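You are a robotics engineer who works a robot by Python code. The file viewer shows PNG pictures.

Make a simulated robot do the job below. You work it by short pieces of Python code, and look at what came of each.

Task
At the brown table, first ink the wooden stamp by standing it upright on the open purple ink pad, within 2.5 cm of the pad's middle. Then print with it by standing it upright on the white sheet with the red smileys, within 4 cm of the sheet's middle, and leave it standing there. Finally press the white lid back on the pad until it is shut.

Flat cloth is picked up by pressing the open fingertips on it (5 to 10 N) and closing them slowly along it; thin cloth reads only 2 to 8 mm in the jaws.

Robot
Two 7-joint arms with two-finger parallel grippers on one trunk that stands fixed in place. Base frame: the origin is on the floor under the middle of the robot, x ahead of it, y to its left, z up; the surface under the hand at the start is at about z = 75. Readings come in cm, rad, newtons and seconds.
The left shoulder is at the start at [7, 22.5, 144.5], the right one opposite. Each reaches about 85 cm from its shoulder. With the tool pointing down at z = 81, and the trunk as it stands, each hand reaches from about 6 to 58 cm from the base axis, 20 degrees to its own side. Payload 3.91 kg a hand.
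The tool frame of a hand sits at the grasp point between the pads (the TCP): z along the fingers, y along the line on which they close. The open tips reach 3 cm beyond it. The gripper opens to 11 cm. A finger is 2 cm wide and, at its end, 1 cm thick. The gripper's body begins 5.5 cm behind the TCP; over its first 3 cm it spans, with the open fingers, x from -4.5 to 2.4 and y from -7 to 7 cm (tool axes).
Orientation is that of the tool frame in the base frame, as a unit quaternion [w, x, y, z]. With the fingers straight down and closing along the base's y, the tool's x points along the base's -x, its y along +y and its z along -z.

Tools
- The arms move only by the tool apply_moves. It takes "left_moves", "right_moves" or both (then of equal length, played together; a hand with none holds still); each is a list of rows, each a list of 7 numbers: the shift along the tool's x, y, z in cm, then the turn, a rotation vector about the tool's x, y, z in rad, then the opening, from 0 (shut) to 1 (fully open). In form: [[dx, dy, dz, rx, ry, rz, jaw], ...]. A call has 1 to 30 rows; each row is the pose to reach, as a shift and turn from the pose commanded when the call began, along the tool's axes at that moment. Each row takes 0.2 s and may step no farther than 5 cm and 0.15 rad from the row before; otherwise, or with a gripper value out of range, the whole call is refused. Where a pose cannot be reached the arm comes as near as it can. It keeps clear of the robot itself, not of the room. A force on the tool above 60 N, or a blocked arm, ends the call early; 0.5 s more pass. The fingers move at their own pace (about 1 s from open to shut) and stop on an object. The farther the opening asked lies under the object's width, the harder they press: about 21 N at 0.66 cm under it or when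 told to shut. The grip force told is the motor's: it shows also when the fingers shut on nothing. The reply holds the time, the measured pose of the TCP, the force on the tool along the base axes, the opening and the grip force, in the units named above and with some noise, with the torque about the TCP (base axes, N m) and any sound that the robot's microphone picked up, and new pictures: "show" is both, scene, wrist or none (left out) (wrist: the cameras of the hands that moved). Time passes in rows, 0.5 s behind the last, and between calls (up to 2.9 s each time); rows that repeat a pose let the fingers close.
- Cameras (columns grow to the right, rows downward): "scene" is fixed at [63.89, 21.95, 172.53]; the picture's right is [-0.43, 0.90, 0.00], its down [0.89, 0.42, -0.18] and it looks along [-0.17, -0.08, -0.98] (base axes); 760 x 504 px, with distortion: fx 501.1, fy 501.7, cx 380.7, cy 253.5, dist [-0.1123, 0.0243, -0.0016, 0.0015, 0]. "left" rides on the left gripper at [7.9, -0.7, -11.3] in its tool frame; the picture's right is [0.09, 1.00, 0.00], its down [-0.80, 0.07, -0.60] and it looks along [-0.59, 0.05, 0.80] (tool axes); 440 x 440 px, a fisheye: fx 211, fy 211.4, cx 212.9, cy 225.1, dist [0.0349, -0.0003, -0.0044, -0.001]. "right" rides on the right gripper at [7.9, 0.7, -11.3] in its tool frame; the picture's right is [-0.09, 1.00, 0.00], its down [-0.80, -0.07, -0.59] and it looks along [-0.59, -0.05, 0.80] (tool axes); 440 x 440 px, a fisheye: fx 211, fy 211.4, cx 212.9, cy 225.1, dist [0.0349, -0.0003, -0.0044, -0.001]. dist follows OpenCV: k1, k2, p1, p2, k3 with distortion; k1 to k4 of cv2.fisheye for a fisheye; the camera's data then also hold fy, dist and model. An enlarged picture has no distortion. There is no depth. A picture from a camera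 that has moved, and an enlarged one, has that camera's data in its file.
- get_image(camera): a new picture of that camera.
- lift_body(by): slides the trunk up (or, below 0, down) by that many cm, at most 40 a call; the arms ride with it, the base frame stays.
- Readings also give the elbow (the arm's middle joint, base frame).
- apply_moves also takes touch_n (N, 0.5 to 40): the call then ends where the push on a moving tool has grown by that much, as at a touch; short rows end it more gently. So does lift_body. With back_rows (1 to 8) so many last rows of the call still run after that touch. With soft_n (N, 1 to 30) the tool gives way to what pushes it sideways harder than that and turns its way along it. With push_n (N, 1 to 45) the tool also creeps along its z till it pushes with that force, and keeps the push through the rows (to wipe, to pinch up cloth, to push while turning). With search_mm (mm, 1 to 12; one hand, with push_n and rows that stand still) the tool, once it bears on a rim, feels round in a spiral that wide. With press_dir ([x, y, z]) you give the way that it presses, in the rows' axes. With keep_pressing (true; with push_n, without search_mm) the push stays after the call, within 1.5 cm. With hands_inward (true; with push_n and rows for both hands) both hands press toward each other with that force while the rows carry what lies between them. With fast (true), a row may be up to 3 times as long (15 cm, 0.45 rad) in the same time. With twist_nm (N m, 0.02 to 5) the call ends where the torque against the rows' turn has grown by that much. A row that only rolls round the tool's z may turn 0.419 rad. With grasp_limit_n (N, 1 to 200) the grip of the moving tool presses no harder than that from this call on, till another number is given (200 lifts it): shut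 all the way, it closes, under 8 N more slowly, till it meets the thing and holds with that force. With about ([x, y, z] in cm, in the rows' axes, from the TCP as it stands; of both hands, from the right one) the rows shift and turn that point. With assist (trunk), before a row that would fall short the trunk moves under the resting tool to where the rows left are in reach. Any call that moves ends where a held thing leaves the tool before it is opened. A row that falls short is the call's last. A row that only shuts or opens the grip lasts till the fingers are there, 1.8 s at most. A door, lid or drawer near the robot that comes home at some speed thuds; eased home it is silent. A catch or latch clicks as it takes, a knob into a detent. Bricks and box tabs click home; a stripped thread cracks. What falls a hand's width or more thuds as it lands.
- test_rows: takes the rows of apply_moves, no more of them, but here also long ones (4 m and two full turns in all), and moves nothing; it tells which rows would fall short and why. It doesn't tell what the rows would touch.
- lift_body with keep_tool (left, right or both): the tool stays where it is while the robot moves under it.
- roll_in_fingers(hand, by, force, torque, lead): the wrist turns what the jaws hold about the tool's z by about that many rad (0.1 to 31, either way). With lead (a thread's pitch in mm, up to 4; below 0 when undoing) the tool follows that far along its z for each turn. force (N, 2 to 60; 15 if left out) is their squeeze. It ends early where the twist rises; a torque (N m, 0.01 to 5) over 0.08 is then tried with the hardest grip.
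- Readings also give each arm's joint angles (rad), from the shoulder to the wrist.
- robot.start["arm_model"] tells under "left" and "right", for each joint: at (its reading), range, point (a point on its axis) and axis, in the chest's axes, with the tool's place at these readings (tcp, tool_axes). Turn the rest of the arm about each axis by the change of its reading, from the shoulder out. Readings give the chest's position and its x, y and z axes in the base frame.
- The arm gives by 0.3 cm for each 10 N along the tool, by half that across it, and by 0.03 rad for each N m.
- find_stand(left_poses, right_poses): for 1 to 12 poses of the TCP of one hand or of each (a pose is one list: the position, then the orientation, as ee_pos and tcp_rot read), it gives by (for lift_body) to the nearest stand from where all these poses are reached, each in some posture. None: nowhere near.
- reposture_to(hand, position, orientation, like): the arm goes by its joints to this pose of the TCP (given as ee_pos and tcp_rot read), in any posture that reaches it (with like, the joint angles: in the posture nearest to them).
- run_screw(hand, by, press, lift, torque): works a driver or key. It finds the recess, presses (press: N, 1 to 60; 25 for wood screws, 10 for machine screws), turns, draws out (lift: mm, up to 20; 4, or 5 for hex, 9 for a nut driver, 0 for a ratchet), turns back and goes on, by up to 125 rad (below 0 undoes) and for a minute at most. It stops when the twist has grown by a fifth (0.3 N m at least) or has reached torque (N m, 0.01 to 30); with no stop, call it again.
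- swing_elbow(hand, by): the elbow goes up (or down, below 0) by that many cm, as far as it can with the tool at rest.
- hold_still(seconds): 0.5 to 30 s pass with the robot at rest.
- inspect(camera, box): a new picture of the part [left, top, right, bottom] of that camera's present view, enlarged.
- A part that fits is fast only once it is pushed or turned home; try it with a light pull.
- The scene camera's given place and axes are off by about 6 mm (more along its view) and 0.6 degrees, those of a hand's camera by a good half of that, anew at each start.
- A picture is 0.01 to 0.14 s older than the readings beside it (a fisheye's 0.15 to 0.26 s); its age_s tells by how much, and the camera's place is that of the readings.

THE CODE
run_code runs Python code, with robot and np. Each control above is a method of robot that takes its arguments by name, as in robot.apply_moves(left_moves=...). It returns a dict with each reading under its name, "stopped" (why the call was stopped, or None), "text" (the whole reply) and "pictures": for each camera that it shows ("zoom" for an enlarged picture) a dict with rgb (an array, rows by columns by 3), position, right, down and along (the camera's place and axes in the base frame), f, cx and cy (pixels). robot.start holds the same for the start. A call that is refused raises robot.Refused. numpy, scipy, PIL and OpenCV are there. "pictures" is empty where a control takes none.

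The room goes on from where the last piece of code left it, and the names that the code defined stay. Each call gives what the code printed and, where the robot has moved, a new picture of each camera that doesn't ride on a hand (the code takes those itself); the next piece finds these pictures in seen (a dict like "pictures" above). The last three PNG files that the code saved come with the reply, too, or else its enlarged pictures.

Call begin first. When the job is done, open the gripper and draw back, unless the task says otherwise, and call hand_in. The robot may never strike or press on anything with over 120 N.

Request:
begin()

```text
The code runs in /workdir/runs/start0.
clock: 0.0
left_ee_pos: [44.18, 42.61, 102.68]
left_tcp_rot: [0.0, -0.001, 1.0, -0.001]
left_contact_force: [0.3, 0.4, 0.2]
left_moment: [0.02, 0.01, -0.01]
left_gripper_width: 10.99
left_gripper_force: 0.1
left_joint angles: [0.119, 0.11, 0.421, 1.662, 0.215, -1.817, -0.641]
left_elbow: [12.57, 26.33, 115.15]
right_ee_pos: [52.92, -5.81, 105.0]
right_tcp_rot: [-0.001, -0.001, 1.0, 0.0]
right_contact_force: [-0.2, 0.7, 0.3]
right_moment: [0.0, 0.0, 0.04]
right_gripper_width: 11.03
right_gripper_force: 0.0
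right_joint angles: [0.358, -0.141, -0.295, 1.436, -0.103, -1.817, 0.426]
right_elbow: [19.24, -17.89, 117.2]
trunk travel left (down, up): [-94.0, 0.0]
chest position: [0.46, 0.21, 144.6]
chest axes: [[1.0, -0.0002, -0.0036], [0.0002, 1.0, -0.0012], [0.0036, 0.0012, 1.0]]
at 0 s; pictures: scene
```

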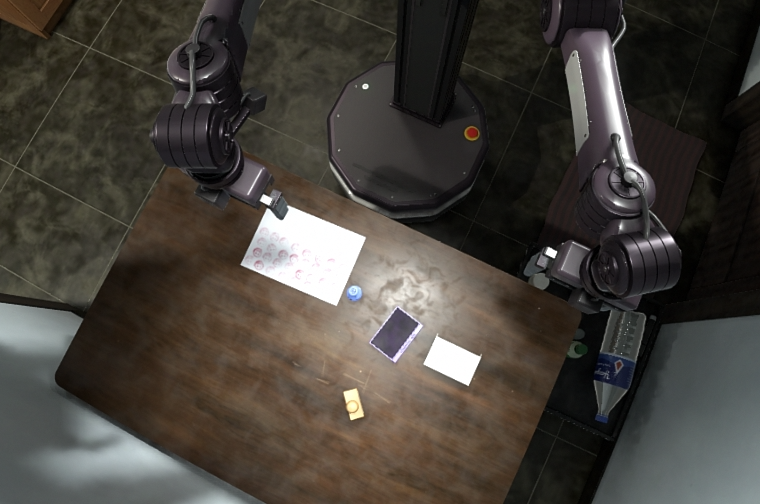

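```python
from PIL import Image
import cv2
print(robot.start.keys())
print(robot.start['arm_model'])
a=robot.inspect(camera='scene',box=[320,270,500,440])
print(a['text'])
b=robot.inspect(camera='scene',box=[230,190,390,320])
c=robot.inspect(camera='scene',box=[320,375,385,435])
print({k:v for k,v in a['pictures']['zoom'].items() if k!='rgb'})
```

```text
dict_keys(['stopped', 'text', 'clock', 'left_ee_pos', 'left_tcp_rot', 'left_contact_force', 'left_moment', 'left_gripper_width', 'left_gripper_force', 'left_joint angles', 'left_elbow', 'right_ee_pos', 'right_tcp_rot', 'right_contact_force', 'right_moment', 'right_gripper_width', 'right_gripper_force', 'right_joint angles', 'right_elbow', 'trunk travel left (down, up)', 'chest position', 'chest axes', 'pictures', 'arm_model'])
{'left': {'at': [0.11833, 0.10996, 0.42132, 1.66155, 0.21433, -1.81776, -0.63984], 'range': [[-1.15192, 2.96706], [-0.40143, 2.56563], [-2.56563, 2.56563], [0.03491, 2.51327], [-1.46608, 1.46608], [-2.00713, 2.00713], [-3.00197, 3.00197]], 'point': [[6.48, 15.32, 0.06], [6.48, 22.32, 0.07], [7.57, 23.32, -8.81], [11.91, 26.46, -29.21], [37.55, 38.01, -24.17], [43.38, 42.34, -22.29], [43.41, 42.35, -27.79]], 'axis': [[0.0, -1.0, -0.0012], [0.9926, -0.0001, 0.1216], [-0.1208, -0.111, 0.9864], [0.4182, -0.9069, -0.0508], [-0.202, -0.1474, 0.9682], [0.5969, -0.8023, 0.0024], [-0.0061, -0.0016, 1.0]], 'slides': [False, False, False, False, False, False, False], 'tcp': [43.49, 42.37, -41.29], 'tool_axes': [[-1.0, 0.0002, -0.0061], [0.0002, 1.0, 0.0016], [0.0061, 0.0016, -1.0]]}, 'right': {'at': [0.35692, -0.14155, -0.29444, 1.43641, -0.1035, -1.81724, 0.42534], 'range': [[-1.15192, 2.96706], [-0.40143, 2.56563], [-2.56563, 2.56563], [0.03491, 2.51327], [-1.46608, 1.46608], [-2.00713, 2.00713], [-3.00197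, 3.00197]], 'point': [[6.48, -15.68, 0.02], [6.48, -22.68, 0.01], [9.63, -21.4, -8.32], [18.72, -17.84, -27.02], [45.4, -8.99, -21.86], [52.01, -5.99, -19.99], [52.04, -5.98, -25.49]], 'axis': [[0.0, -1.0, -0.0012], [-0.9357, 0.0004, -0.3528], [0.3493, 0.1423, -0.9262], [0.3192, -0.9474, -0.0252], [0.2281, 0.1026, -0.9682], [0.4125, -0.911, 0.0007], [0.0061, 0.002, -1.0]], 'slides': [False, False, False, False, False, False, False], 'tcp': [52.12, -5.95, -38.99], 'tool_axes': [[-1.0, 0.0001, -0.0061], [0.0001, 1.0, 0.002], [0.0061, 0.002, -1.0]]}}
2.90 times; it has an f, cx and cy of its own
{'position': array([ 63.89,  21.95, 172.53]), 'right': array([-0.4311,  0.9023,  0.    ]), 'down': array([ 0.887 ,  0.4238, -0.1835]), 'along': array([-0.1655, -0.0791, -0.983 ]), 'f': 1451.1, 'cx': 293.2, 'cy': -47.9, 'age_s': 0.056}
at 0 s; pictures: 002_zoom.png, 003_zoom.png, 004_zoom.png
```

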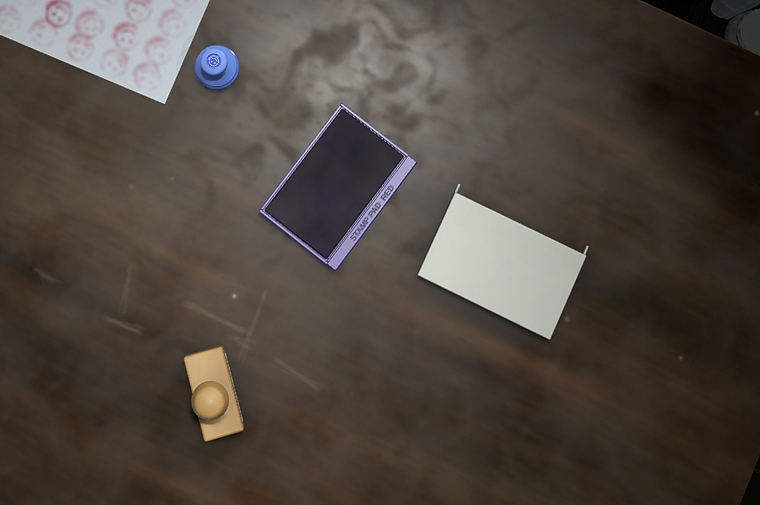

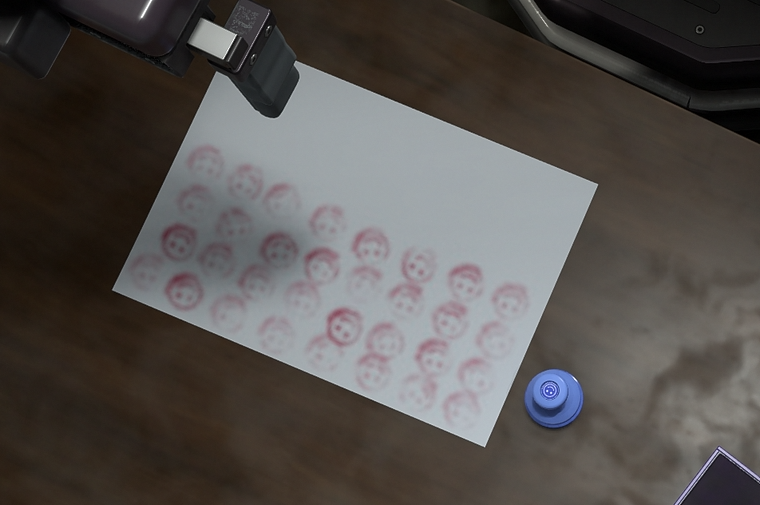

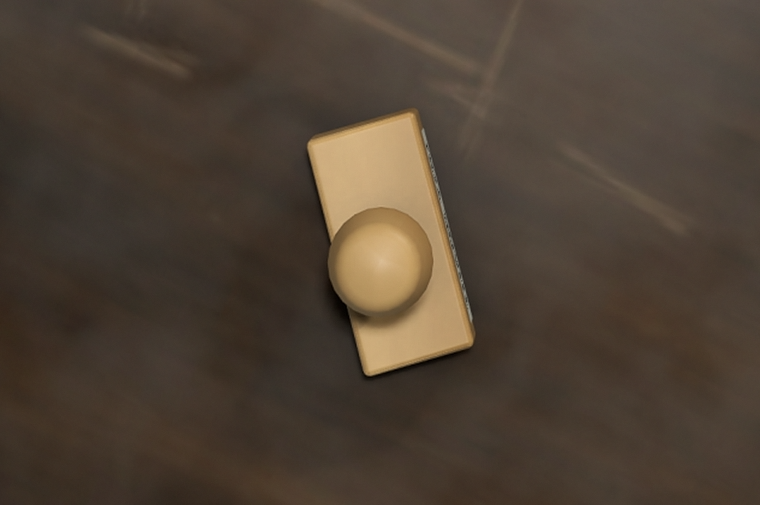

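```python
a=robot.inspect(camera='scene',box=[360,298,435,368])
b=robot.inspect(camera='scene',box=[415,325,490,395])
l=robot.get_image(camera='left'); r=robot.get_image(camera='right')
print(l['text'], {k:v for k,v in l['pictures']['left'].items() if k!='rgb'})
print({k:v for k,v in seen['scene'].items() if k!='rgb'} if 'seen' in globals() and seen else None)
Image.fromarray(a['pictures']['zoom']['rgb']).save('a.png')
Image.fromarray(b['pictures']['zoom']['rgb']).save('b.png')
Image.fromarray(np.hstack([l['pictures']['left']['rgb'],r['pictures']['right']['rgb']])).save('c.png')
```

```text
taken {'position': array([ 36.56,  42.03, 114.1 ]), 'right': array([-0.0885,  0.9961, -0.0012]), 'down': array([0.8004, 0.0718, 0.5951]), 'along': array([ 0.5929,  0.0517, -0.8037]), 'f': 211.0, 'cx': 212.9, 'cy': 225.1, 'fy': 211.4, 'dist': array([ 0.0349, -0.0003, -0.0044, -0.001 ]), 'model': 'fisheye', 'age_s': 0.191}
{'position': array([ 63.89,  21.95, 172.53]), 'right': array([-0.4311,  0.9023,  0.    ]), 'down': array([ 0.887 ,  0.4238, -0.1835]), 'along': array([-0.1655, -0.0791, -0.983 ]), 'f': 501.1, 'cx': 380.7, 'cy': 253.5, 'fy': 501.7, 'dist': array([-0.1123,  0.0243, -0.0016,  0.0015,  0.    ]), 'model': 'radial', 'age_s': 0.056}
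at 0 s; pictures: a.png, b.png, c.png
```

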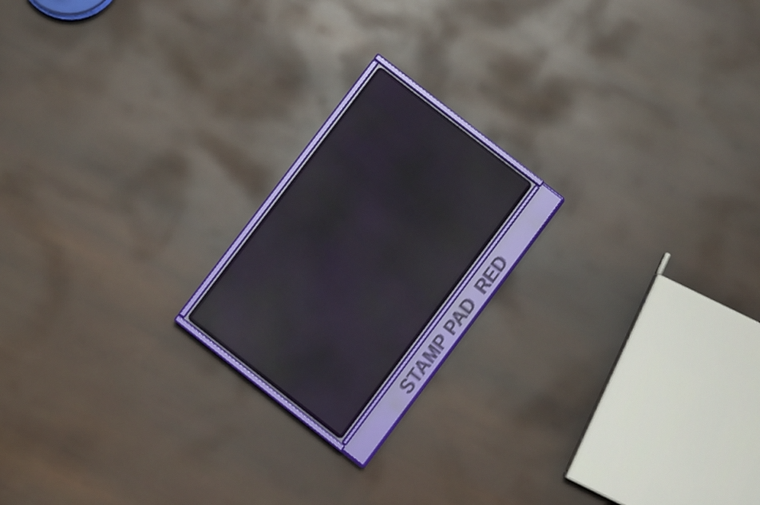

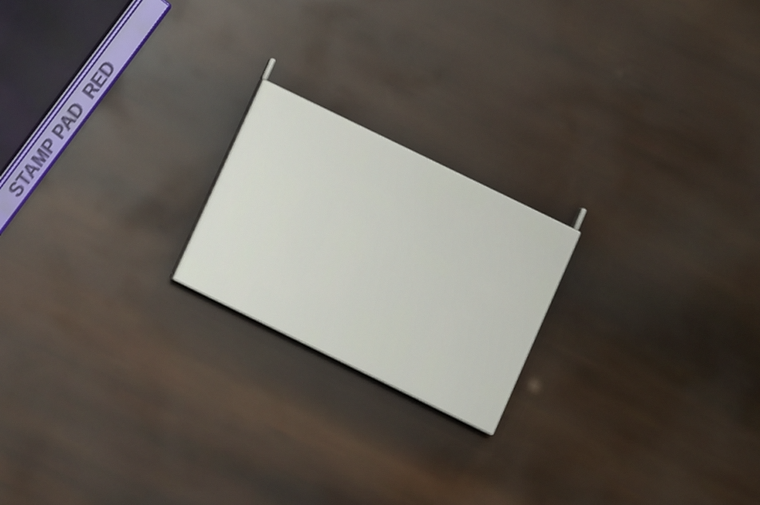

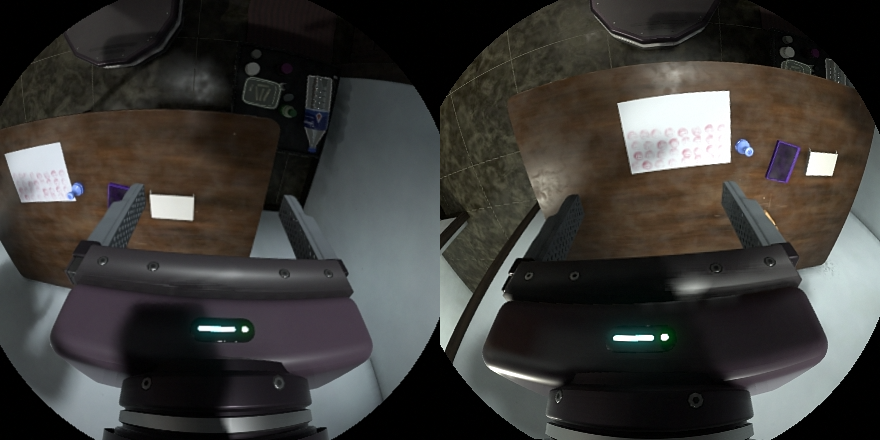

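```python
from scipy.spatial.transform import Rotation as Rot
np.set_printoptions(precision=3,suppress=True,linewidth=150)
def ray(p,u,v):
    f=p['f'];fy=p.get('fy',f)
    K=np.array([[f,0,p['cx']],[0,fy,p['cy']],[0,0,1.]])
    m=p.get('model')
    pt=np.array([[[u,v]]],float)
    if m=='fisheye': x,y=cv2.fisheye.undistortPoints(pt,K,np.array(p['dist'],float))[0,0]
    elif m=='radial': x,y=cv2.undistortPoints(pt,K,np.array(p['dist'],float))[0,0]
    else: x,y=(u-p['cx'])/f,(v-p['cy'])/fy
    d=x*np.array(p['right'])+y*np.array(p['down'])+np.array(p['along'])
    return np.array(p['position'],float),d/np.linalg.norm(d)
def onz(p,u,v,z):
    o,d=ray(p,u,v); return o+d*(z-o[2])/d[2]
def proj(p,P):
    P=np.atleast_2d(np.array(P,float))-np.array(p['position'])
    C=np.stack([P@np.array(p['right']),P@np.array(p['down']),P@np.array(p['along'])],1)
    f=p['f'];fy=p.get('fy',f)
    K=np.array([[f,0,p['cx']],[0,fy,p['cy']],[0,0,1.]])
    m=p.get('model')
    if m=='fisheye': return cv2.fisheye.projectPoints(C[:,None,:],np.zeros(3),np.zeros(3),K,np.array(p['dist'],float))[0][:,0]
    if m=='radial': return cv2.projectPoints(C[:,None,:],np.zeros(3),np.zeros(3),K,np.array(p['dist'],float))[0][:,0]
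    return np.stack([C[:,0]/C[:,2]*f+p['cx'],C[:,1]/C[:,2]*fy+p['cy']],1)
def tri(obs):
    A=np.zeros((3,3));b=np.zeros(3);rs=[]
    for p,u,v in obs:
        o,d=ray(p,u,v);M=np.eye(3)-np.outer(d,d);A+=M;b+=M@o;rs.append((o,M))
    X=np.linalg.solve(A,b)
    return X,[round(float(np.linalg.norm(M@(X-o))),3) for o,M in rs]
pa=a['pictures']['zoom'];pb=b['pictures']['zoom']
S0=seen['scene']
print('pad',[onz(pa,*q,76) for q in [(378,54),(564,200),(363,467),(175,320)]])
print('lid',[onz(pb,*q,76) for q in [(264,79),(580,232),(492,435),(173,278)]])
print('sheet',[onz(S0,*q,75) for q in [(241,264),(337,305),(365,237)]])
print('stamp',onz(S0,353.5,404,77),onz(S0,352,406,81))
print('blue',onz(S0,355,293,76))
```

```text
pad [array([55.454, 21.46 , 76.   ]), array([56.836, 27.609, 76.   ]), array([65.469, 25.733, 76.   ]), array([64.168, 19.593, 76.   ])]
lid [array([57.51 , 30.708, 76.   ]), array([57.546, 40.047, 76.   ]), array([63.411, 40.037, 76.   ]), array([63.36 , 30.679, 76.   ])]
sheet [array([ 61.397, -10.09 ,  75.   ]), array([60.339, 10.815, 75.   ]), array([45.804,  9.839, 75.   ])]
stamp [75.624 21.941 77.   ] [75.563 21.854 81.   ]
blue [56.786 13.043 76.   ]
at 0 s; pictures: none, as the robot has not moved
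```

```python
def q2R(q): return Rot.from_quat([q[1],q[2],q[3],q[0]]).as_matrix()
def R2q(R):
    x,y,z,w=Rot.from_matrix(R).as_quat(); return [float(w),float(x),float(y),float(z)]
R0=np.diag([-1.,1,-1])
def Rd(yaw=0,pitch=0):
    # yaw about base z (deg); pitch>0 tilts the fingers toward the (yawed) +x
    return Rot.from_euler('z',yaw,degrees=True).as_matrix()@Rot.from_euler('y',-pitch,degrees=True).as_matrix()@R0
def pose(p,R): return [float(x) for x in p]+R2q(R)
for ps in [[pose([75.6,21.9,81],Rd(0))],[pose([75.6,21.9,90],Rd(0))],[pose([75.6,21.9,81],Rd(40))],[pose([75.6,21.9,81],Rd(-50))],[pose([60.5,23.6,78],Rd(0)),pose([53.6,0,81],Rd(0)),pose([60.5,35.4,78],Rd(90)),pose([60.5,35.4,78],Rd(-90)),pose([60.5,35.4,78],Rd(0))]]:
    print(robot.find_stand(left_poses=ps)['text'])
```

```text
by: None
by: None
by: None
by: None
by: -60.0
at 0 s; pictures: scene
```

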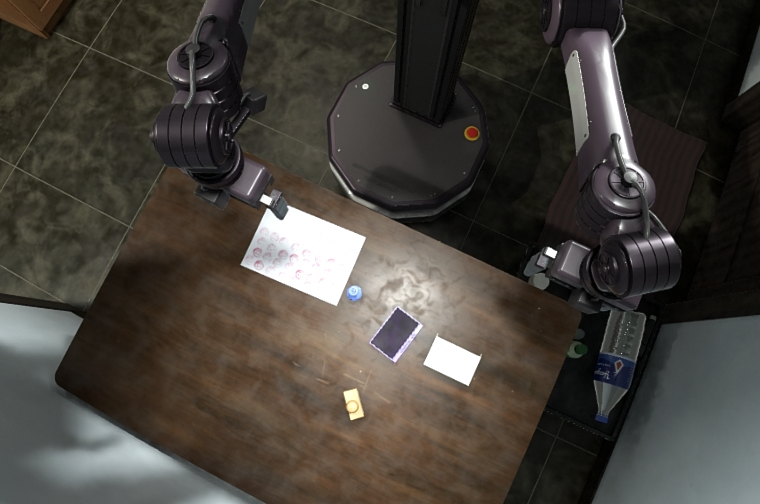

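```python
from scipy.optimize import least_squares
AM=robot.start['arm_model']
def fk(hand,q):
    m=AM[hand];R=np.eye(3);t=np.zeros(3);pts=[]
    for i in range(7):
        ax=np.array(m['axis'][i]);ax=ax/np.linalg.norm(ax);p=np.array(m['point'][i])
        pts.append(R@p+t)
        Ri=Rot.from_rotvec(ax*(q[i]-m['at'][i])).as_matrix()
        t=R@(p-Ri@p)+t;R=R@Ri
    return R@np.array(m['tcp'])+t,R@np.array(m['tool_axes']).T,np.array(pts)
CH=np.array(robot.start['chest position'])
def ik(hand,P,R,dz,q0=None):
    m=AM[hand];rg=np.array(m['range'])
    q0=np.array(m['at']) if q0 is None else np.array(q0)
    c=CH+np.array([0,0,dz])
    def res(q):
        p,Rr,_=fk(hand,q)
        return np.r_[(p+c-P),20*Rot.from_matrix(Rr@R.T).as_rotvec(),0.05*(q-q0)]
    s=least_squares(res,np.clip(q0,rg[:,0]+.02,rg[:,1]-.02),bounds=(rg[:,0]+.01,rg[:,1]-.01))
    return s.x,np.linalg.norm(s.fun[:6]),fk(hand,s.x)[2][3]+c
for dz in [-15,-25,-35]:
  print('dz',dz)
  for name,P,R in [('stamp30',[75.6,21.9,81],Rd(0,30)),('stamp45',[75.6,21.9,81],Rd(0,45)),('stamp30up',[75.6,21.9,88],Rd(0,30)),('pad30',[60.5,23.6,82],Rd(0,30)),('sheet30',[53.6,0,81],Rd(-30,30)),('sheet30_0',[53.6,0,81],Rd(0,30)),('lid0',[60.5,35.4,78],Rd(0)),('lid90',[60.5,35.4,78],Rd(90)),('lid-90',[60.5,35.4,78],Rd(-90)),('pad0',[60.5,23.6,78],Rd(-12)),('pad78',[60.5,23.6,78],Rd(78)),('pad-102',[60.5,23.6,78],Rd(-102))]:
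    q,e,el=ik('left',np.array(P),R,dz)
    print('  ',name,round(e,2),q,el)
```

```text
dz -15
   stamp30 1.12 [ 0.996 -0.009 -0.012  0.122  0.002 -0.575  0.014] [ 33.256  22.244 115.134]
   stamp45 0.0 [ 0.807 -0.098  0.365  0.387  0.108 -0.374 -0.403] [ 29.913  20.316 110.402]
   stamp30up 0.0 [ 0.863 -0.093  0.173  0.571  0.227 -0.884 -0.309] [ 31.005  20.108 111.811]
   pad30 0.0 [ 0.236 -0.197  0.199  1.35   0.245 -1.017 -0.457] [ 15.851  17.078 101.478]
   sheet30 0.0 [ 0.057 -0.315 -0.215  1.393  0.221 -1.008 -0.573] [ 10.621  12.866 101.439]
   sheet30_0 0.0 [ 0.115 -0.336 -0.422  1.277  0.742 -0.867 -0.319] [ 12.074  11.887 102.024]
   lid0 0.0 [ 0.691  0.117  0.215  0.613  0.187 -1.31  -0.42 ] [ 27.486  26.466 108.076]
   lid90 0.0 [ 0.785  0.062  0.323  0.491  0.553 -1.215  0.773] [ 29.485  25.039 109.939]
   lid-90 0.0 [ 0.684  0.199  0.134  0.601 -0.255 -1.302 -1.555] [ 27.111  28.736 108.257]
   pad0 0.0 [ 0.611 -0.029  0.041  0.752  0.221 -1.361 -0.443] [ 25.87   21.784 106.324]
   pad78 0.0 [ 0.714 -0.12   0.179  0.61   0.683 -1.241  0.648] [ 28.037  19.301 108.494]
   pad-102 0.0 [ 0.618  0.063 -0.018  0.74  -0.295 -1.352 -1.514] [ 25.997  24.415 106.492]
dz -25
   stamp30 0.0 [ 0.836 -0.102  0.148  0.7    0.258 -0.985 -0.326] [ 30.5    19.781 101.196]
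   stamp45 0.0 [ 0.654 -0.177  0.254  0.932  0.187 -0.753 -0.405] [26.575 17.777 97.403]
   stamp30up 0.0 [ 0.837 -0.096  0.08   0.888  0.307 -1.182 -0.332] [ 30.529  19.841 101.225]
   pad30 0.0 [ 0.248 -0.113  0.053  1.593  0.354 -1.298 -0.424] [16.31  19.278 91.288]
   sheet30 0.0 [ 0.1   -0.22  -0.372  1.646  0.294 -1.292 -0.473] [11.804 15.314 90.891]
   sheet30_0 0.0 [ 0.28  -0.106 -0.753  1.512  0.974 -1.281 -0.226] [16.66  18.043 91.575]
   lid0 0.0 [ 0.611  0.127  0.151  1.012  0.239 -1.641 -0.435] [25.7   26.657 96.541]
   lid90 0.0 [ 0.715  0.093  0.086  0.86   0.864 -1.59   0.581] [28.085 25.516 98.507]
   lid-90 0.0 [ 0.617  0.154  0.254  0.995 -0.376 -1.637 -1.492] [25.715 27.668 96.757]
   pad0 0.0 [ 0.56   0.007 -0.031  1.108  0.231 -1.673 -0.417] [24.653 22.707 95.377]
   pad78 0.0 [ 0.656 -0.027 -0.125  0.957  0.912 -1.643  0.566] [26.883 21.505 97.195]
   pad-102 0.0 [ 0.573  0.016  0.099  1.087 -0.405 -1.671 -1.469] [24.961 23.234 95.614]
dz -35
   stamp30 0.0 [ 0.855 -0.086  0.052  0.94   0.321 -1.257 -0.326] [30.872 20.069 91.639]
   stamp45 0.0 [ 0.678 -0.164  0.146  1.159  0.277 -1.015 -0.4  ] [27.161 17.951 87.897]
   stamp30up 0.0 [ 0.927 -0.059 -0.004  1.014  0.333 -1.413 -0.301] [32.149 20.781 93.381]
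   pad30 0.0 [ 0.351  0.009 -0.049  1.744  0.361 -1.576 -0.311] [19.242 22.73  82.237]
   sheet30 0.0 [ 0.238 -0.155 -0.448  1.808  0.268 -1.57  -0.329] [15.761 17.063 81.452]
   sheet30_0 0.0 [ 0.489  0.102 -0.855  1.746  0.524 -1.66   0.337] [22.28  24.123 83.862]
   lid0 0.0 [ 0.659  0.172  0.107  1.21   0.22  -1.896 -0.399] [26.661 27.888 87.618]
   lid90 0.0 [ 0.718  0.241 -0.112  1.115  0.791 -1.935  0.739] [27.704 29.487 89.069]
   lid-90 0.0 [ 0.682  0.107  0.317  1.196 -0.37  -1.901 -1.532] [27.251 26.382 87.84 ]
   pad0 0.0 [ 0.622  0.04  -0.056  1.296  0.192 -1.926 -0.367] [26.113 23.635 86.538]
   pad78 0.0 [ 0.685  0.121 -0.28   1.217  0.755 -1.97   0.793] [27.39  25.626 87.849]
   pad-102 0.0 [ 0.638 -0.048  0.168  1.279 -0.394 -1.935 -1.516] [26.46  21.45  86.829]
at 0 s; pictures: none, as the robot has not moved
```

```python
ST={'r':robot.start}
CMD={h:(np.array(robot.start[h+'_ee_pos']),q2R(robot.start[h+'_tcp_rot'])) for h in ['left','right']}
JAW={'left':1.0,'right':1.0}
def meas(h,r=None):
    r=r or ST['r']; return np.array(r[h+'_ee_pos'],float),q2R(r[h+'_tcp_rot'])
def sync(r,hs=('left','right')):
    ST['r']=r
    for h in hs: CMD[h]=meas(h,r)
def rep(r,h='left'):
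    p,R=meas(h,r)
    e=Rot.from_matrix(R@R0.T).as_euler('ZYX',degrees=True)
    print(h,'pos',p,'yaw/pitch/roll',np.round([e[0],-e[1],e[2]],2),'F',r[h+'_contact_force'],'M',r[h+'_moment'],'w',r[h+'_gripper_width'],'g',r[h+'_gripper_force'],'stop',r['stopped'])
def mkrows(h,P,R,jaw,step=2.5,rstep=0.1,hold=0):
    p0,Ra=CMD[h]
    d=Ra.T@(np.array(P,float)-p0); rv=Rot.from_matrix(Ra.T@R).as_rotvec()
    n=max(1,int(np.ceil(np.linalg.norm(d)/step)),int(np.ceil(np.linalg.norm(rv)/rstep)))
    rows=[[*map(float,d*k/n),*map(float,rv*k/n),float(jaw)] for k in range(1,n+1)]
    return rows+[rows[-1]]*hold
def go(h,P=None,R=None,jaw=None,step=2.5,rstep=0.1,hold=0,quiet=False,test=True,**kw):
    p0,Ra=CMD[h]
    P=p0 if P is None else np.array(P,float); R=Ra if R is None else R
    if jaw is None: jaw=JAW[h]
    rows=mkrows(h,P,R,jaw,step,rstep,hold)
    if len(rows)>30:
        Pm=(p0+P)/2; Rm=Ra@Rot.from_rotvec(Rot.from_matrix(Ra.T@R).as_rotvec()/2).as_matrix()
        r=go(h,Pm,Rm,jaw,step,rstep,0,True,test,**kw)
        if r['stopped']: rep(r,h); return r
        return go(h,P,R,jaw,step,rstep,hold,quiet,test,**kw)
    kw.setdefault('show','none')
    r=robot.apply_moves(**{h+'_moves':rows},**kw)
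    JAW[h]=jaw; ST['r']=r
    pm,Rm=meas(h,r)
    if r['stopped'] or 'push_n' in kw or 'soft_n' in kw or np.linalg.norm(pm-P)>0.8:
        CMD[h]=(pm,Rm); print('TEXT',r['text'][:600].replace('\n',' | '))
    else: CMD[h]=(P,R)
    if not quiet: rep(r,h)
    return r
def trial(h,P,R): print(robot.test_rows(**{h+'_moves':mkrows(h,P,R,JAW[h],5,0.15)})['text'])
trial('right',[42,-35,108],Rd(0))
r=go('right',[42,-35,108],Rd(0))
print(r['text'])
```

```text
right hand would fall short: row 1, 2, 3, 4, 5, 6, 7 (row 1: the arm would meet the robot's body; short by 2.2 cm and 0.0 rad; another posture of the arm reaches the last pose; with assist the robot looks for a place from which the rows are in reach)
TEXT clock: 0.7 | left_ee_pos: [44.23, 42.65, 102.64] | left_tcp_rot: [0.0, -0.001, 1.0, -0.001] | left_contact_force: [0.3, -0.4, 0.4] | left_moment: [-0.02, 0.0, -0.04] | left_gripper_width: 10.99 | left_gripper_force: 0.1 | left_joint angles: [0.12, 0.11, 0.422, 1.658, 0.215, -1.817, -0.641] | left_elbow: [12.12, 26.64, 115.39] | right_ee_pos: [52.95, -5.67, 105.1] | right_tcp_rot: [-0.001, -0.001, 1.0, 0.0] | right_contact_force: [-0.4, -0.4, 0.0] | right_moment: [-0.02, -0.04, 0.0] | right_gripper_width: 11.03 | right_gripper_force: 0.0 | right_joint angles: [0.358, -0.141, -0.297, 1.436, -0.103, -1.82, 0.426] | right_elbow:
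right pos [ 52.95  -5.67 105.1 ] yaw/pitch/roll [ 0.11 -0.11  0.  ] F [-0.4, -0.4, 0.0] M [-0.02, -0.04, 0.0] w 11.03 g 0.0 stop stopped in row 2 (right hand): the arm was blocked (arm near the robot's body); the commanded pose is now the measured one
clock: 0.7
left_ee_pos: [44.23, 42.65, 102.64]
left_tcp_rot: [0.0, -0.001, 1.0, -0.001]
left_contact_force: [0.3, -0.4, 0.4]
left_moment: [-0.02, 0.0, -0.04]
left_gripper_width: 10.99
left_gripper_force: 0.1
left_joint angles: [0.12, 0.11, 0.422, 1.658, 0.215, -1.817, -0.641]
left_elbow: [12.12, 26.64, 115.39]
right_ee_pos: [52.95, -5.67, 105.1]
right_tcp_rot: [-0.001, -0.001, 1.0, 0.0]
right_contact_force: [-0.4, -0.4, 0.0]
right_moment: [-0.02, -0.04, 0.0]
right_gripper_width: 11.03
right_gripper_force: 0.0
right_joint angles: [0.358, -0.141, -0.297, 1.436, -0.103, -1.82, 0.426]
right_elbow: [19.24, -17.73, 117.46]
right hand out of reach, approached as far as the arm can: row 1 (row 1: the arm would meet the robot's body; short by 0.9 cm and 0.0 rad)
right joints allow a turn about the tool's z of: [3.665, 0.0]
trunk travel left (down, up): [-94.0, 0.0]
chest position: [0.46, 0.24, 144.6]
chest axes: [[1.0, 0.0001, -0.0036], [-0.0001, 1.0, -0.0015], [0.0036, 0.0015, 1.0]]
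stops so far: 1
stopped in row 2 (right hand): the arm was blocked (arm near the robot's body); the commanded pose is now the measured one
at 1 s; pictures: scene
```

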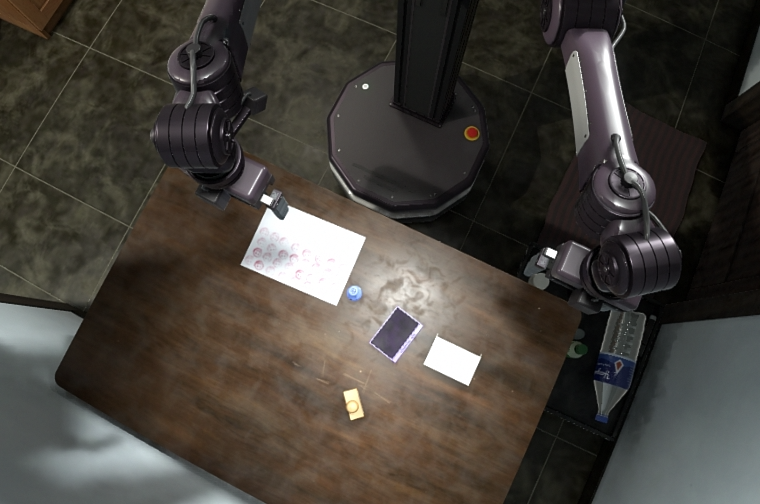

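```python
sync(ST['r'])
for P,R in [([53,-35,105],Rd(0,20)),([53,-6,105],Rd(0,20)),([50,-35,100],Rd(0,0)),([53,-6,98],Rd(0,0)),([55,-35,108],Rd(-10,35))]:
    print(P); trial('right',P,R)
t=robot.test_rows(right_moves=mkrows('right',[53,-6,100],Rd(0,20),1.0)); print(t)
```

```text
[53, -35, 105]
every row is in reach
[53, -6, 105]
every row is in reach
[50, -35, 100]
right hand would fall short: row 2, 3, 4, 5, 6 (row 2: the arm would meet the robot's body; short by 3.6 cm and 0.0 rad; another posture of the arm reaches the last pose; with assist the robot looks for a place from which the rows are in reach)
[53, -6, 98]
every row is in reach
[55, -35, 108]
every row is in reach
{'stopped': None, 'text': 'every row is in reach', 'every row is in reach': '', 'pictures': {}}
at 1 s; pictures: scene
```

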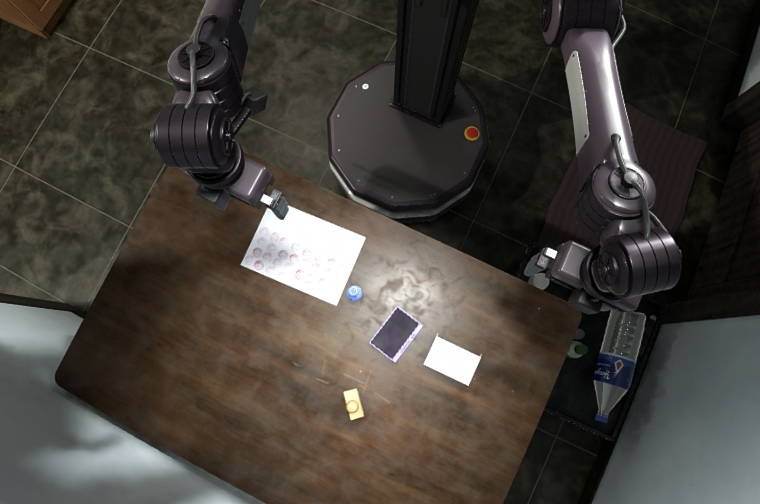

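```python
_go=go
def go(h,P=None,R=None,jaw=None,step=2.5,rstep=0.1,hold=0,quiet=False,test=True,**kw):
    p0,Ra=CMD[h]
    P=p0 if P is None else np.array(P,float); R=Ra if R is None else R
    if jaw is None: jaw=JAW[h]
    rows=mkrows(h,P,R,jaw,step,rstep,hold)
    if len(rows)>30:
        Pm=(p0+P)/2; Rm=Ra@Rot.from_rotvec(Rot.from_matrix(Ra.T@R).as_rotvec()/2).as_matrix()
        r=go(h,Pm,Rm,jaw,step,rstep,0,True,test,**kw)
        if r['stopped']: rep(r,h); return r
        return go(h,P,R,jaw,step,rstep,hold,quiet,test,**kw)
    if test:
        t=robot.test_rows(**{h+'_moves':rows})['text']
        if 'every row is in reach' not in t: raise RuntimeError(t)
    kw.setdefault('show','none')
    r=robot.apply_moves(**{h+'_moves':rows},**kw)
    JAW[h]=jaw; ST['r']=r
    pm,Rm=meas(h,r)
    if r['stopped'] or 'push_n' in kw or 'soft_n' in kw or np.linalg.norm(pm-P)>0.8:
        CMD[h]=(pm,Rm); print('TEXT',[l for l in r['text'].split('\n') if not l.startswith(('left_','right_','chest','trunk','clock'))])
    else: CMD[h]=(P,R)
    if not quiet: rep(r,h)
    return r
go('right',[60,-26,120],Rd(0,55))
go('left',[60,36,120],Rd(0,55))
r=robot.lift_body(by=-23); sync(r); rep(r,'left'); rep(r,'right'); print(r['chest position'],r['left_elbow'],r['right_elbow'],r['left_joint angles'])
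```

```text
right pos [ 59.85 -26.17 120.1 ] yaw/pitch/roll [-0.36 55.28  0.19] F [-1.1, 0.6, 0.1] M [0.02, 0.01, 0.0] w 11.03 g 0.0 stop None
Traceback (most recent call last):
  File "code8", line 26, in <module>
    go('left',[60,36,120],Rd(0,55))
    ~~^^^^^^^^^^^^^^^^^^^^^^^^^^^^^
  File "code8", line 15, in go
    if 'every row is in reach' not in t: raise RuntimeError(t)
                                         ^^^^^^^^^^^^^^^^^^^^^
RuntimeError: left hand would fall short: row 7, 8, 9, 10 (row 7: the arm would meet the robot's body; short by 1.3 cm and 0.052 rad; another posture of the arm reaches the last pose; with assist the robot looks for a place from which the rows are in reach)
at 4 s; pictures: scene
```

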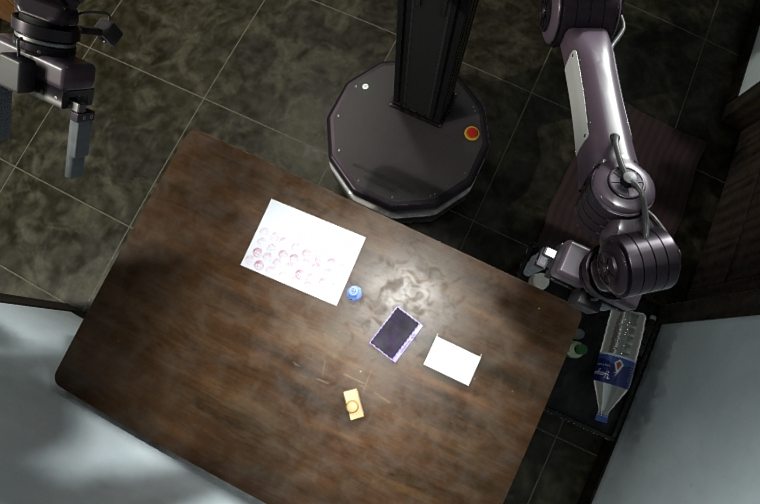

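```python
S1=seen['scene']
for P,R in [([62,38,118],Rd(0,55)),([64,38,116],Rd(0,55)),([60,40,120],Rd(0,70)),([66,38,118],Rd(10,60))]:
    print(P); trial('left',P,R)
```

```text
[62, 38, 118]
left hand would fall short: row 5 (row 5: the arm would meet the robot's body; short by 3.2 cm and 0.14 rad; another posture of the arm reaches the last pose; with assist the robot looks for a place from which the rows are in reach)
[64, 38, 116]
left hand would fall short: row 5 (row 5: the arm would meet the robot's body; short by 3.1 cm and 0.122 rad; another posture of the arm reaches the last pose; with assist the robot looks for a place from which the rows are in reach)
[60, 40, 120]
left hand would fall short: row 5, 6, 7, 8, 9 (row 5: the arm would meet the robot's body; short by 1.7 cm and 0.087 rad; another posture of the arm reaches the last pose; with assist the robot looks for a place from which the rows are in reach)
[66, 38, 118]
left hand would fall short: row 6 (row 6: the arm would meet the robot's body; short by 3.1 cm and 0.122 rad; another posture of the arm reaches the last pose; with assist the robot looks for a place from which the rows are in reach)
at 4 s; pictures: scene
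```

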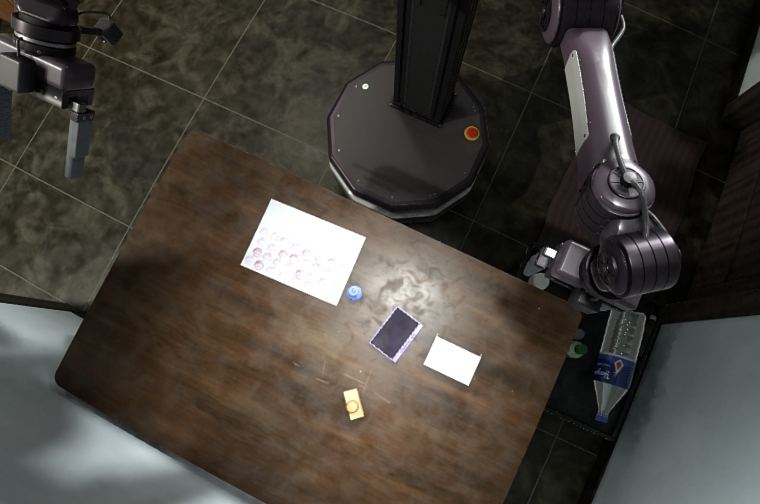

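```python
for P,R in [([62,38,104],Rd(0,35)),([62,38,108],Rd(0,45)),([66,38,108],Rd(0,45)),([62,45,115],Rd(15,55))]:
    print(P); trial('left',P,R)
```

```text
[62, 38, 104]
every row is in reach
[62, 38, 108]
left hand would fall short: row 5 (row 5: the arm would meet the robot's body; short by 3.1 cm and 0.14 rad; another posture of the arm reaches the last pose; with assist the robot looks for a place from which the rows are in reach)
[66, 38, 108]
every row is in reach
[62, 45, 115]
left hand would fall short: row 6 (row 6: the arm would meet the robot's body; short by 2.6 cm and 0.122 rad; another posture of the arm reaches the last pose; with assist the robot looks for a place from which the rows are in reach)
at 4 s; pictures: scene
```

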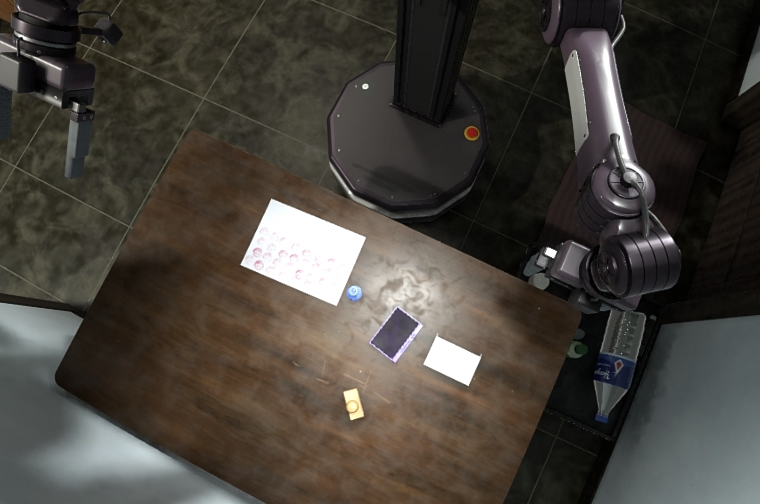

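```python
go('left',[62,38,104],Rd(0,35)); print(ST['r']['left_joint angles'])
r=robot.lift_body(by=-10); sync(r); rep(r,'left'); rep(r,'right')
r=robot.lift_body(by=-13,keep_tool='left'); sync(r); rep(r,'left'); rep(r,'right'); print(r['chest position'],r['left_elbow'],r['right_elbow'],r['left_joint angles'])
```

```text
left pos [ 61.95  37.87 104.19] yaw/pitch/roll [-0.13 35.02  0.04] F [-0.6, -0.6, 0.5] M [-0.01, -0.02, 0.03] w 10.99 g 0.1 stop None
[0.417, -0.182, 0.63, 1.442, 0.068, -1.175, -0.716]
left pos [61.92 38.04 94.35] yaw/pitch/roll [ 0.   35.02  0.  ] F [0.3, 0.3, -0.2] M [0.0, -0.02, 0.03] w 10.99 g 0.1 stop None
right pos [ 59.84 -26.13 110.06] yaw/pitch/roll [-0.36 55.18  0.19] F [-0.4, -0.1, 0.2] M [-0.03, -0.02, -0.03] w 11.03 g 0.1 stop None
left pos [62.02 37.94 94.29] yaw/pitch/roll [-0.13 35.02  0.04] F [-0.9, 0.0, -0.3] M [0.0, 0.03, 0.0] w 10.99 g 0.1 stop None
right pos [ 59.72 -26.08  97.05] yaw/pitch/roll [-0.45 55.13  0.36] F [-0.4, 0.4, -0.1] M [-0.01, 0.03, -0.02] w 11.03 g 0.1 stop None
[0.53, 0.01, 121.57] [22.49, 20.92, 95.61] [11.96, -23.98, 91.89] [0.478, -0.082, 0.459, 1.658, 0.157, -1.497, -0.625]
at 11 s; pictures: scene
```

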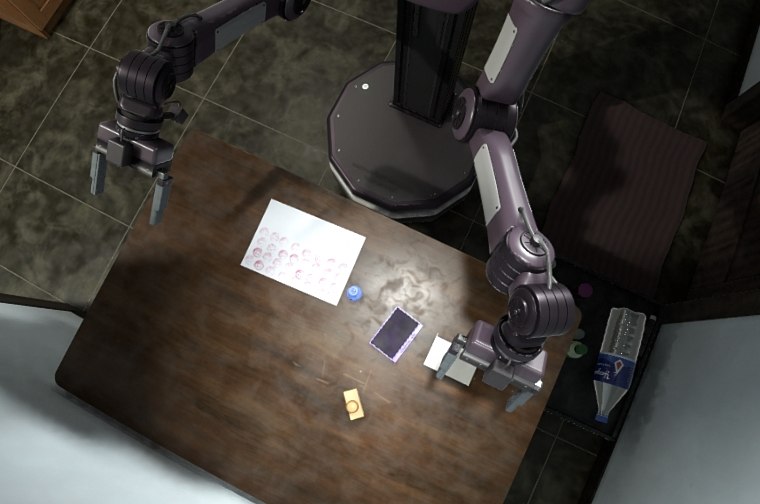

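```python
def snap(cam='left'):
    return robot.get_image(camera=cam)['pictures'][cam]
def zoom(cam,box):
    return robot.inspect(camera=cam,box=[int(x) for x in box])['pictures']['zoom']
def zat(cam,P,half=50,p=None):
    p=p or snap(cam); u,v=proj(p,P)[0]
    H,W=p['rgb'].shape[:2]
    u=min(max(u,half),W-half); v=min(max(v,half),H-half)
    return zoom(cam,[u-half,v-half,u+half,v+half])
def save(p,n,sc=1):
    im=Image.fromarray(p['rgb'] if isinstance(p,dict) else p)
    if sc!=1: im=im.resize((int(im.width*sc),int(im.height*sc)),Image.LANCZOS)
    im.save(n)
go('left',[62,31,86],Rd(0,10),hold=2)
p1=snap(); save(p1,'a.png',2)
z1p=zat('left',[60.5,23.6,76],60,p1); z1l=zat('left',[60.5,35.4,76],60,p1)
save(z1p,'b.png'); save(z1l,'c.png'); print(z1p['rgb'].shape,z1p['f'])
```

```text
left pos [61.89 30.97 86.11] yaw/pitch/roll [ 0.12  9.76 -0.01] F [-0.5, -0.1, -0.2] M [0.0, -0.01, -0.01] w 10.99 g 0.1 stop None
(440, 440, 3) 514.0
at 13 s; pictures: scene, a.png, b.png, c.png
```

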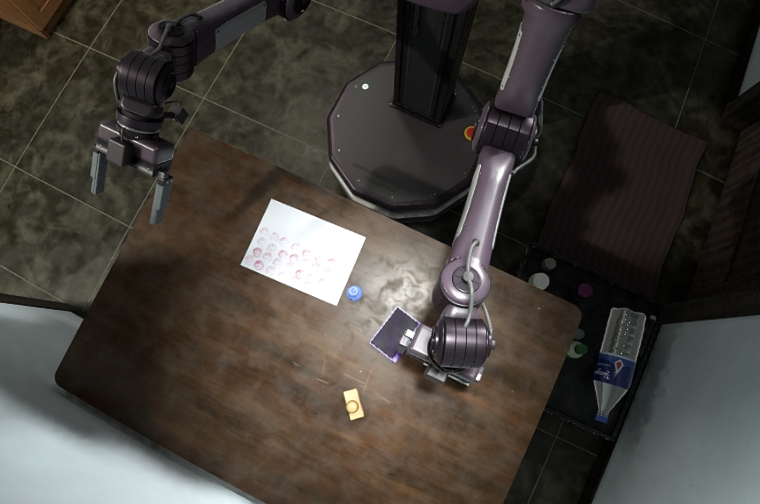

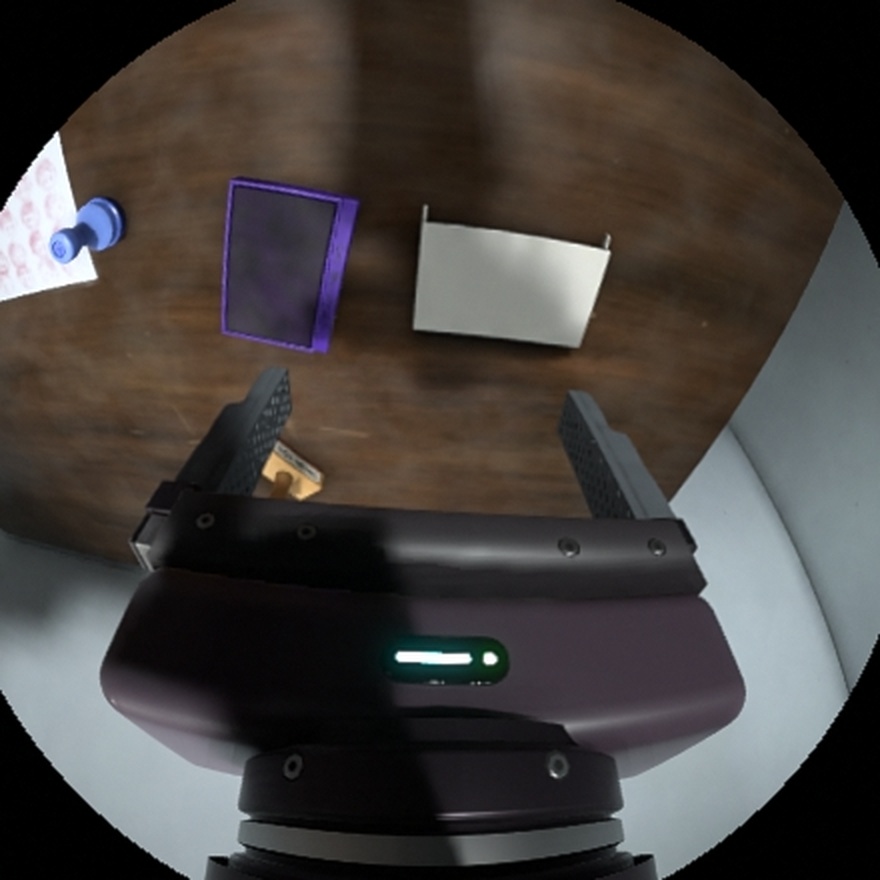

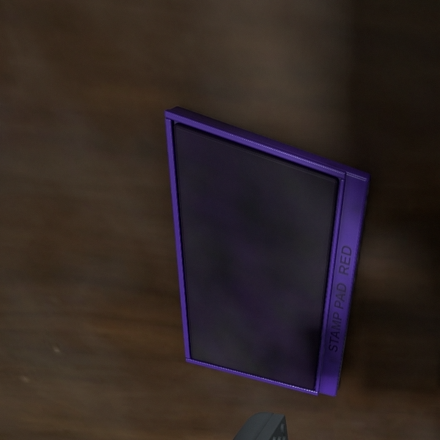

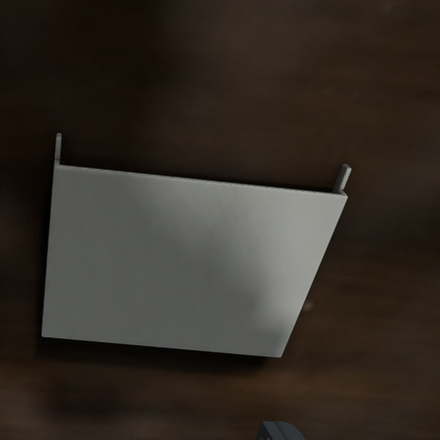

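```python
go('left',[60,31,84],Rd(0,42),hold=2)
p2=snap(); save(p2,'a.png',2); print(p2['position'],ST['r']['left_elbow'])
z2p=zat('left',[60.5,23.6,76],55,p2); z2l=zat('left',[60.5,35.4,76],65,p2); z2s=zat('left',[75.6,21.9,78],37,p2)
save(np.hstack([z2p['rgb'],z2l['rgb']]),'b.png',1.7); save(z2s,'c.png',1.5)
```

```text
Traceback (most recent call last):
  File "code13", line 2, in <module>
    go('left',[60,31,84],Rd(0,42),hold=2)
    ~~^^^^^^^^^^^^^^^^^^^^^^^^^^^^^^^^^^^
  File "code8", line 15, in go
    if 'every row is in reach' not in t: raise RuntimeError(t)
                                         ^^^^^^^^^^^^^^^^^^^^^
RuntimeError: left hand would fall short: row 5 (row 5: the arm would meet the robot's body; short by 0.3 cm and 0.07 rad; another posture of the arm reaches the last pose; with assist the robot looks for a place from which the rows are in reach)
at 13 s; pictures: scene
```

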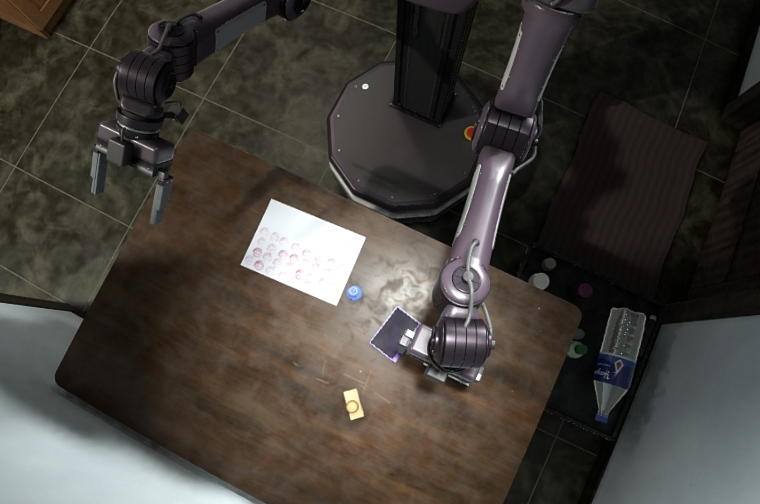

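```python
print(ST['r']['left_elbow'],ST['r']['left_joint angles'])
r=robot.swing_elbow(hand='left',by=4); ST['r']=r; rep(r); print(r['left_elbow'],r['left_joint angles'])
trial('left',[60,31,84],Rd(0,42))
```

```text
[23.91, 24.74, 96.61] [0.534, 0.072, 0.103, 1.318, 0.26, -1.688, -0.377]
left pos [62.09 30.94 85.96] yaw/pitch/roll [ 0.13  9.87 -0.13] F [0.3, -0.8, -0.1] M [0.0, -0.02, -0.02] w 10.99 g 0.1 stop None
[28.16, 24.35, 100.09] [0.721, 0.061, -0.058, 1.049, 1.342, -1.656, -1.321]
left hand would fall short: row 4 (row 4: the arm would meet the robot's body; short by 0.7 cm and 0.14 rad; another posture of the arm reaches the last pose; with assist the robot looks for a place from which the rows are in reach)
at 14 s; pictures: scene
```

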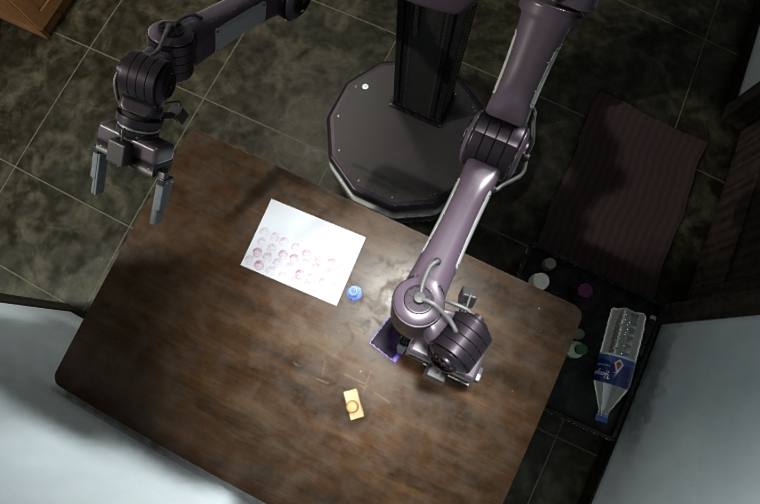

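```python
def ikp(hand,P,R,j2=0.3,w=1.0,q0=None):
    m=AM[hand];rg=np.array(m['range'])
    q0=np.array(ST['r'][hand+'_joint angles']) if q0 is None else np.array(q0)
    c=np.array(ST['r']['chest position'])+np.array([0.2,0,-0.6])
    def res(q):
        p,Rr,_=fk(hand,q)
        return np.r_[(p+c-P),20*Rot.from_matrix(Rr@R.T).as_rotvec(),0.01*(q-q0),w*0.3*(q[1]-j2)]
    s=least_squares(res,np.clip(q0,rg[:,0]+.02,rg[:,1]-.02),bounds=(rg[:,0]+.01,rg[:,1]-.01))
    return s.x,np.linalg.norm(s.fun[:6]),fk(hand,s.x)[2][3]+c
for j2 in [0.1,0.2,0.3,0.45]:
    for P,R in [([62,31,88],Rd(0,25)),([60,31,84],Rd(0,42)),([75.6,21.9,81],Rd(0,30)),([53.6,0,81],Rd(-30,30))]:
        print(j2,P,*ikp('left',np.array(P,float),R,j2,q0=[0.5,0.2,-0.1,1.3,0,-1.4,0]))
```

```text
0.1 [62, 31, 88] [ 0.463  0.093  0.328  1.453 -0.939 -1.473  0.605] 4.593940989626997e-05 [22.372 25.746 95.309]
0.1 [60, 31, 84] [ 0.118  0.099  0.246  1.673 -0.454 -1.046  0.252] 1.1270913680859318e-05 [12.816 25.784 91.73 ]
0.1 [75.6, 21.9, 81] [ 0.83   0.097 -0.189  0.677 -0.259 -0.95   0.364] 1.6120229527357778e-05 [ 30.716  24.838 102.436]
0.1 [53.6, 0, 81] [ 0.264  0.096 -0.474  1.6   -0.632 -1.194  0.631] 2.4111483539899513e-05 [16.883 24.298 92.657]
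0.2 [62, 31, 88] [ 0.512  0.196  0.258  1.381 -1.226 -1.391  0.945] 4.2714396242982956e-05 [23.395 28.648 96.511]
0.2 [60, 31, 84] [ 0.113  0.199  0.184  1.667 -0.523 -1.012  0.418] 1.2390243638553126e-05 [12.628 28.612 92.171]
0.2 [75.6, 21.9, 81] [ 0.916  0.19  -0.441  0.607 -0.503 -0.836  0.742] 4.6898073345309254e-05 [ 31.917  27.144 104.567]
0.2 [53.6, 0, 81] [ 0.371  0.195 -0.585  1.576 -0.798 -1.117  0.918] 3.0840090210455665e-05 [19.656 27.061 94.098]
0.3 [62, 31, 88] [ 0.54   0.297  0.145  1.348 -1.336 -1.286  1.145] 3.624569391121256e-05 [23.748 31.376 97.628]
0.3 [60, 31, 84] [ 0.114  0.299  0.116  1.661 -0.575 -0.973  0.571] 1.3079867095321281e-05 [12.596 31.371 92.91 ]
0.3 [75.6, 21.9, 81] [ 1.057  0.246 -0.821  0.511 -0.686 -0.616  1.131] 0.0003913547394271943 [ 33.626  28.183 107.878]
0.3 [53.6, 0, 81] [ 0.503  0.294 -0.746  1.56  -0.891 -1.015  1.17 ] 3.668852721239443e-05 [22.657 29.719 96.338]
0.45 [62, 31, 88] [ 0.581  0.448 -0.056  1.336 -1.373 -1.109  1.342] 2.8787165325644997e-05 [23.865 35.202 99.588]
0.45 [60, 31, 84] [ 0.129  0.448  0.001  1.656 -0.624 -0.909  0.781] 1.3625269882915103e-05 [12.826 35.326 94.555]
0.45 [75.6, 21.9, 81] [ 1.101  0.25  -0.951  0.487 -0.721 -0.536  1.242] 0.0016475089078677695 [ 34.098  28.161 108.858]
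0.45 [53.6, 0, 81] [ 0.815  0.435 -1.152  1.557 -0.91  -0.792  1.561] 7.78095324928787e-05 [ 28.232  33.289 102.547]
at 14 s; pictures: none, as the robot has not moved
```

```python
sync(ST['r'],['left'])
go('left',[62,31,92],Rd(0,15))
q,e,el=ikp('left',np.array([61,31,92.]),Rd(0,42),0.25,q0=[0.2,0.25,0.0,1.65,-0.2,-1.1,0.3]); print(q,e,el)
r=robot.reposture_to(hand='left',position=[61,31,92],orientation=R2q(Rd(0,42)),like=[float(x) for x in q]); sync(r,['left']); rep(r); print(r['left_elbow'],r['left_joint angles'])
trial('left',[60,31,84],Rd(0,42))
```

```text
left pos [61.85 31.21 91.99] yaw/pitch/roll [-0.02 14.82  0.12] F [-0.2, 0.0, 0.9] M [-0.02, 0.01, -0.01] w 10.99 g 0.1 stop None
[ 0.273  0.249  0.227  1.723 -0.915 -1.162  0.772] 2.1099700313955178e-05 [17.002 30.193 93.74 ]
left pos [61.01 30.95 91.93] yaw/pitch/roll [ 0.03 42.09  0.23] F [-0.8, 0.1, -0.7] M [0.02, 0.0, -0.02] w 10.99 g 0.1 stop None
[16.21, 30.1, 93.95] [0.258, 0.248, 0.216, 1.737, -0.873, -1.159, 0.747]
every row is in reach
at 18 s; pictures: scene
```

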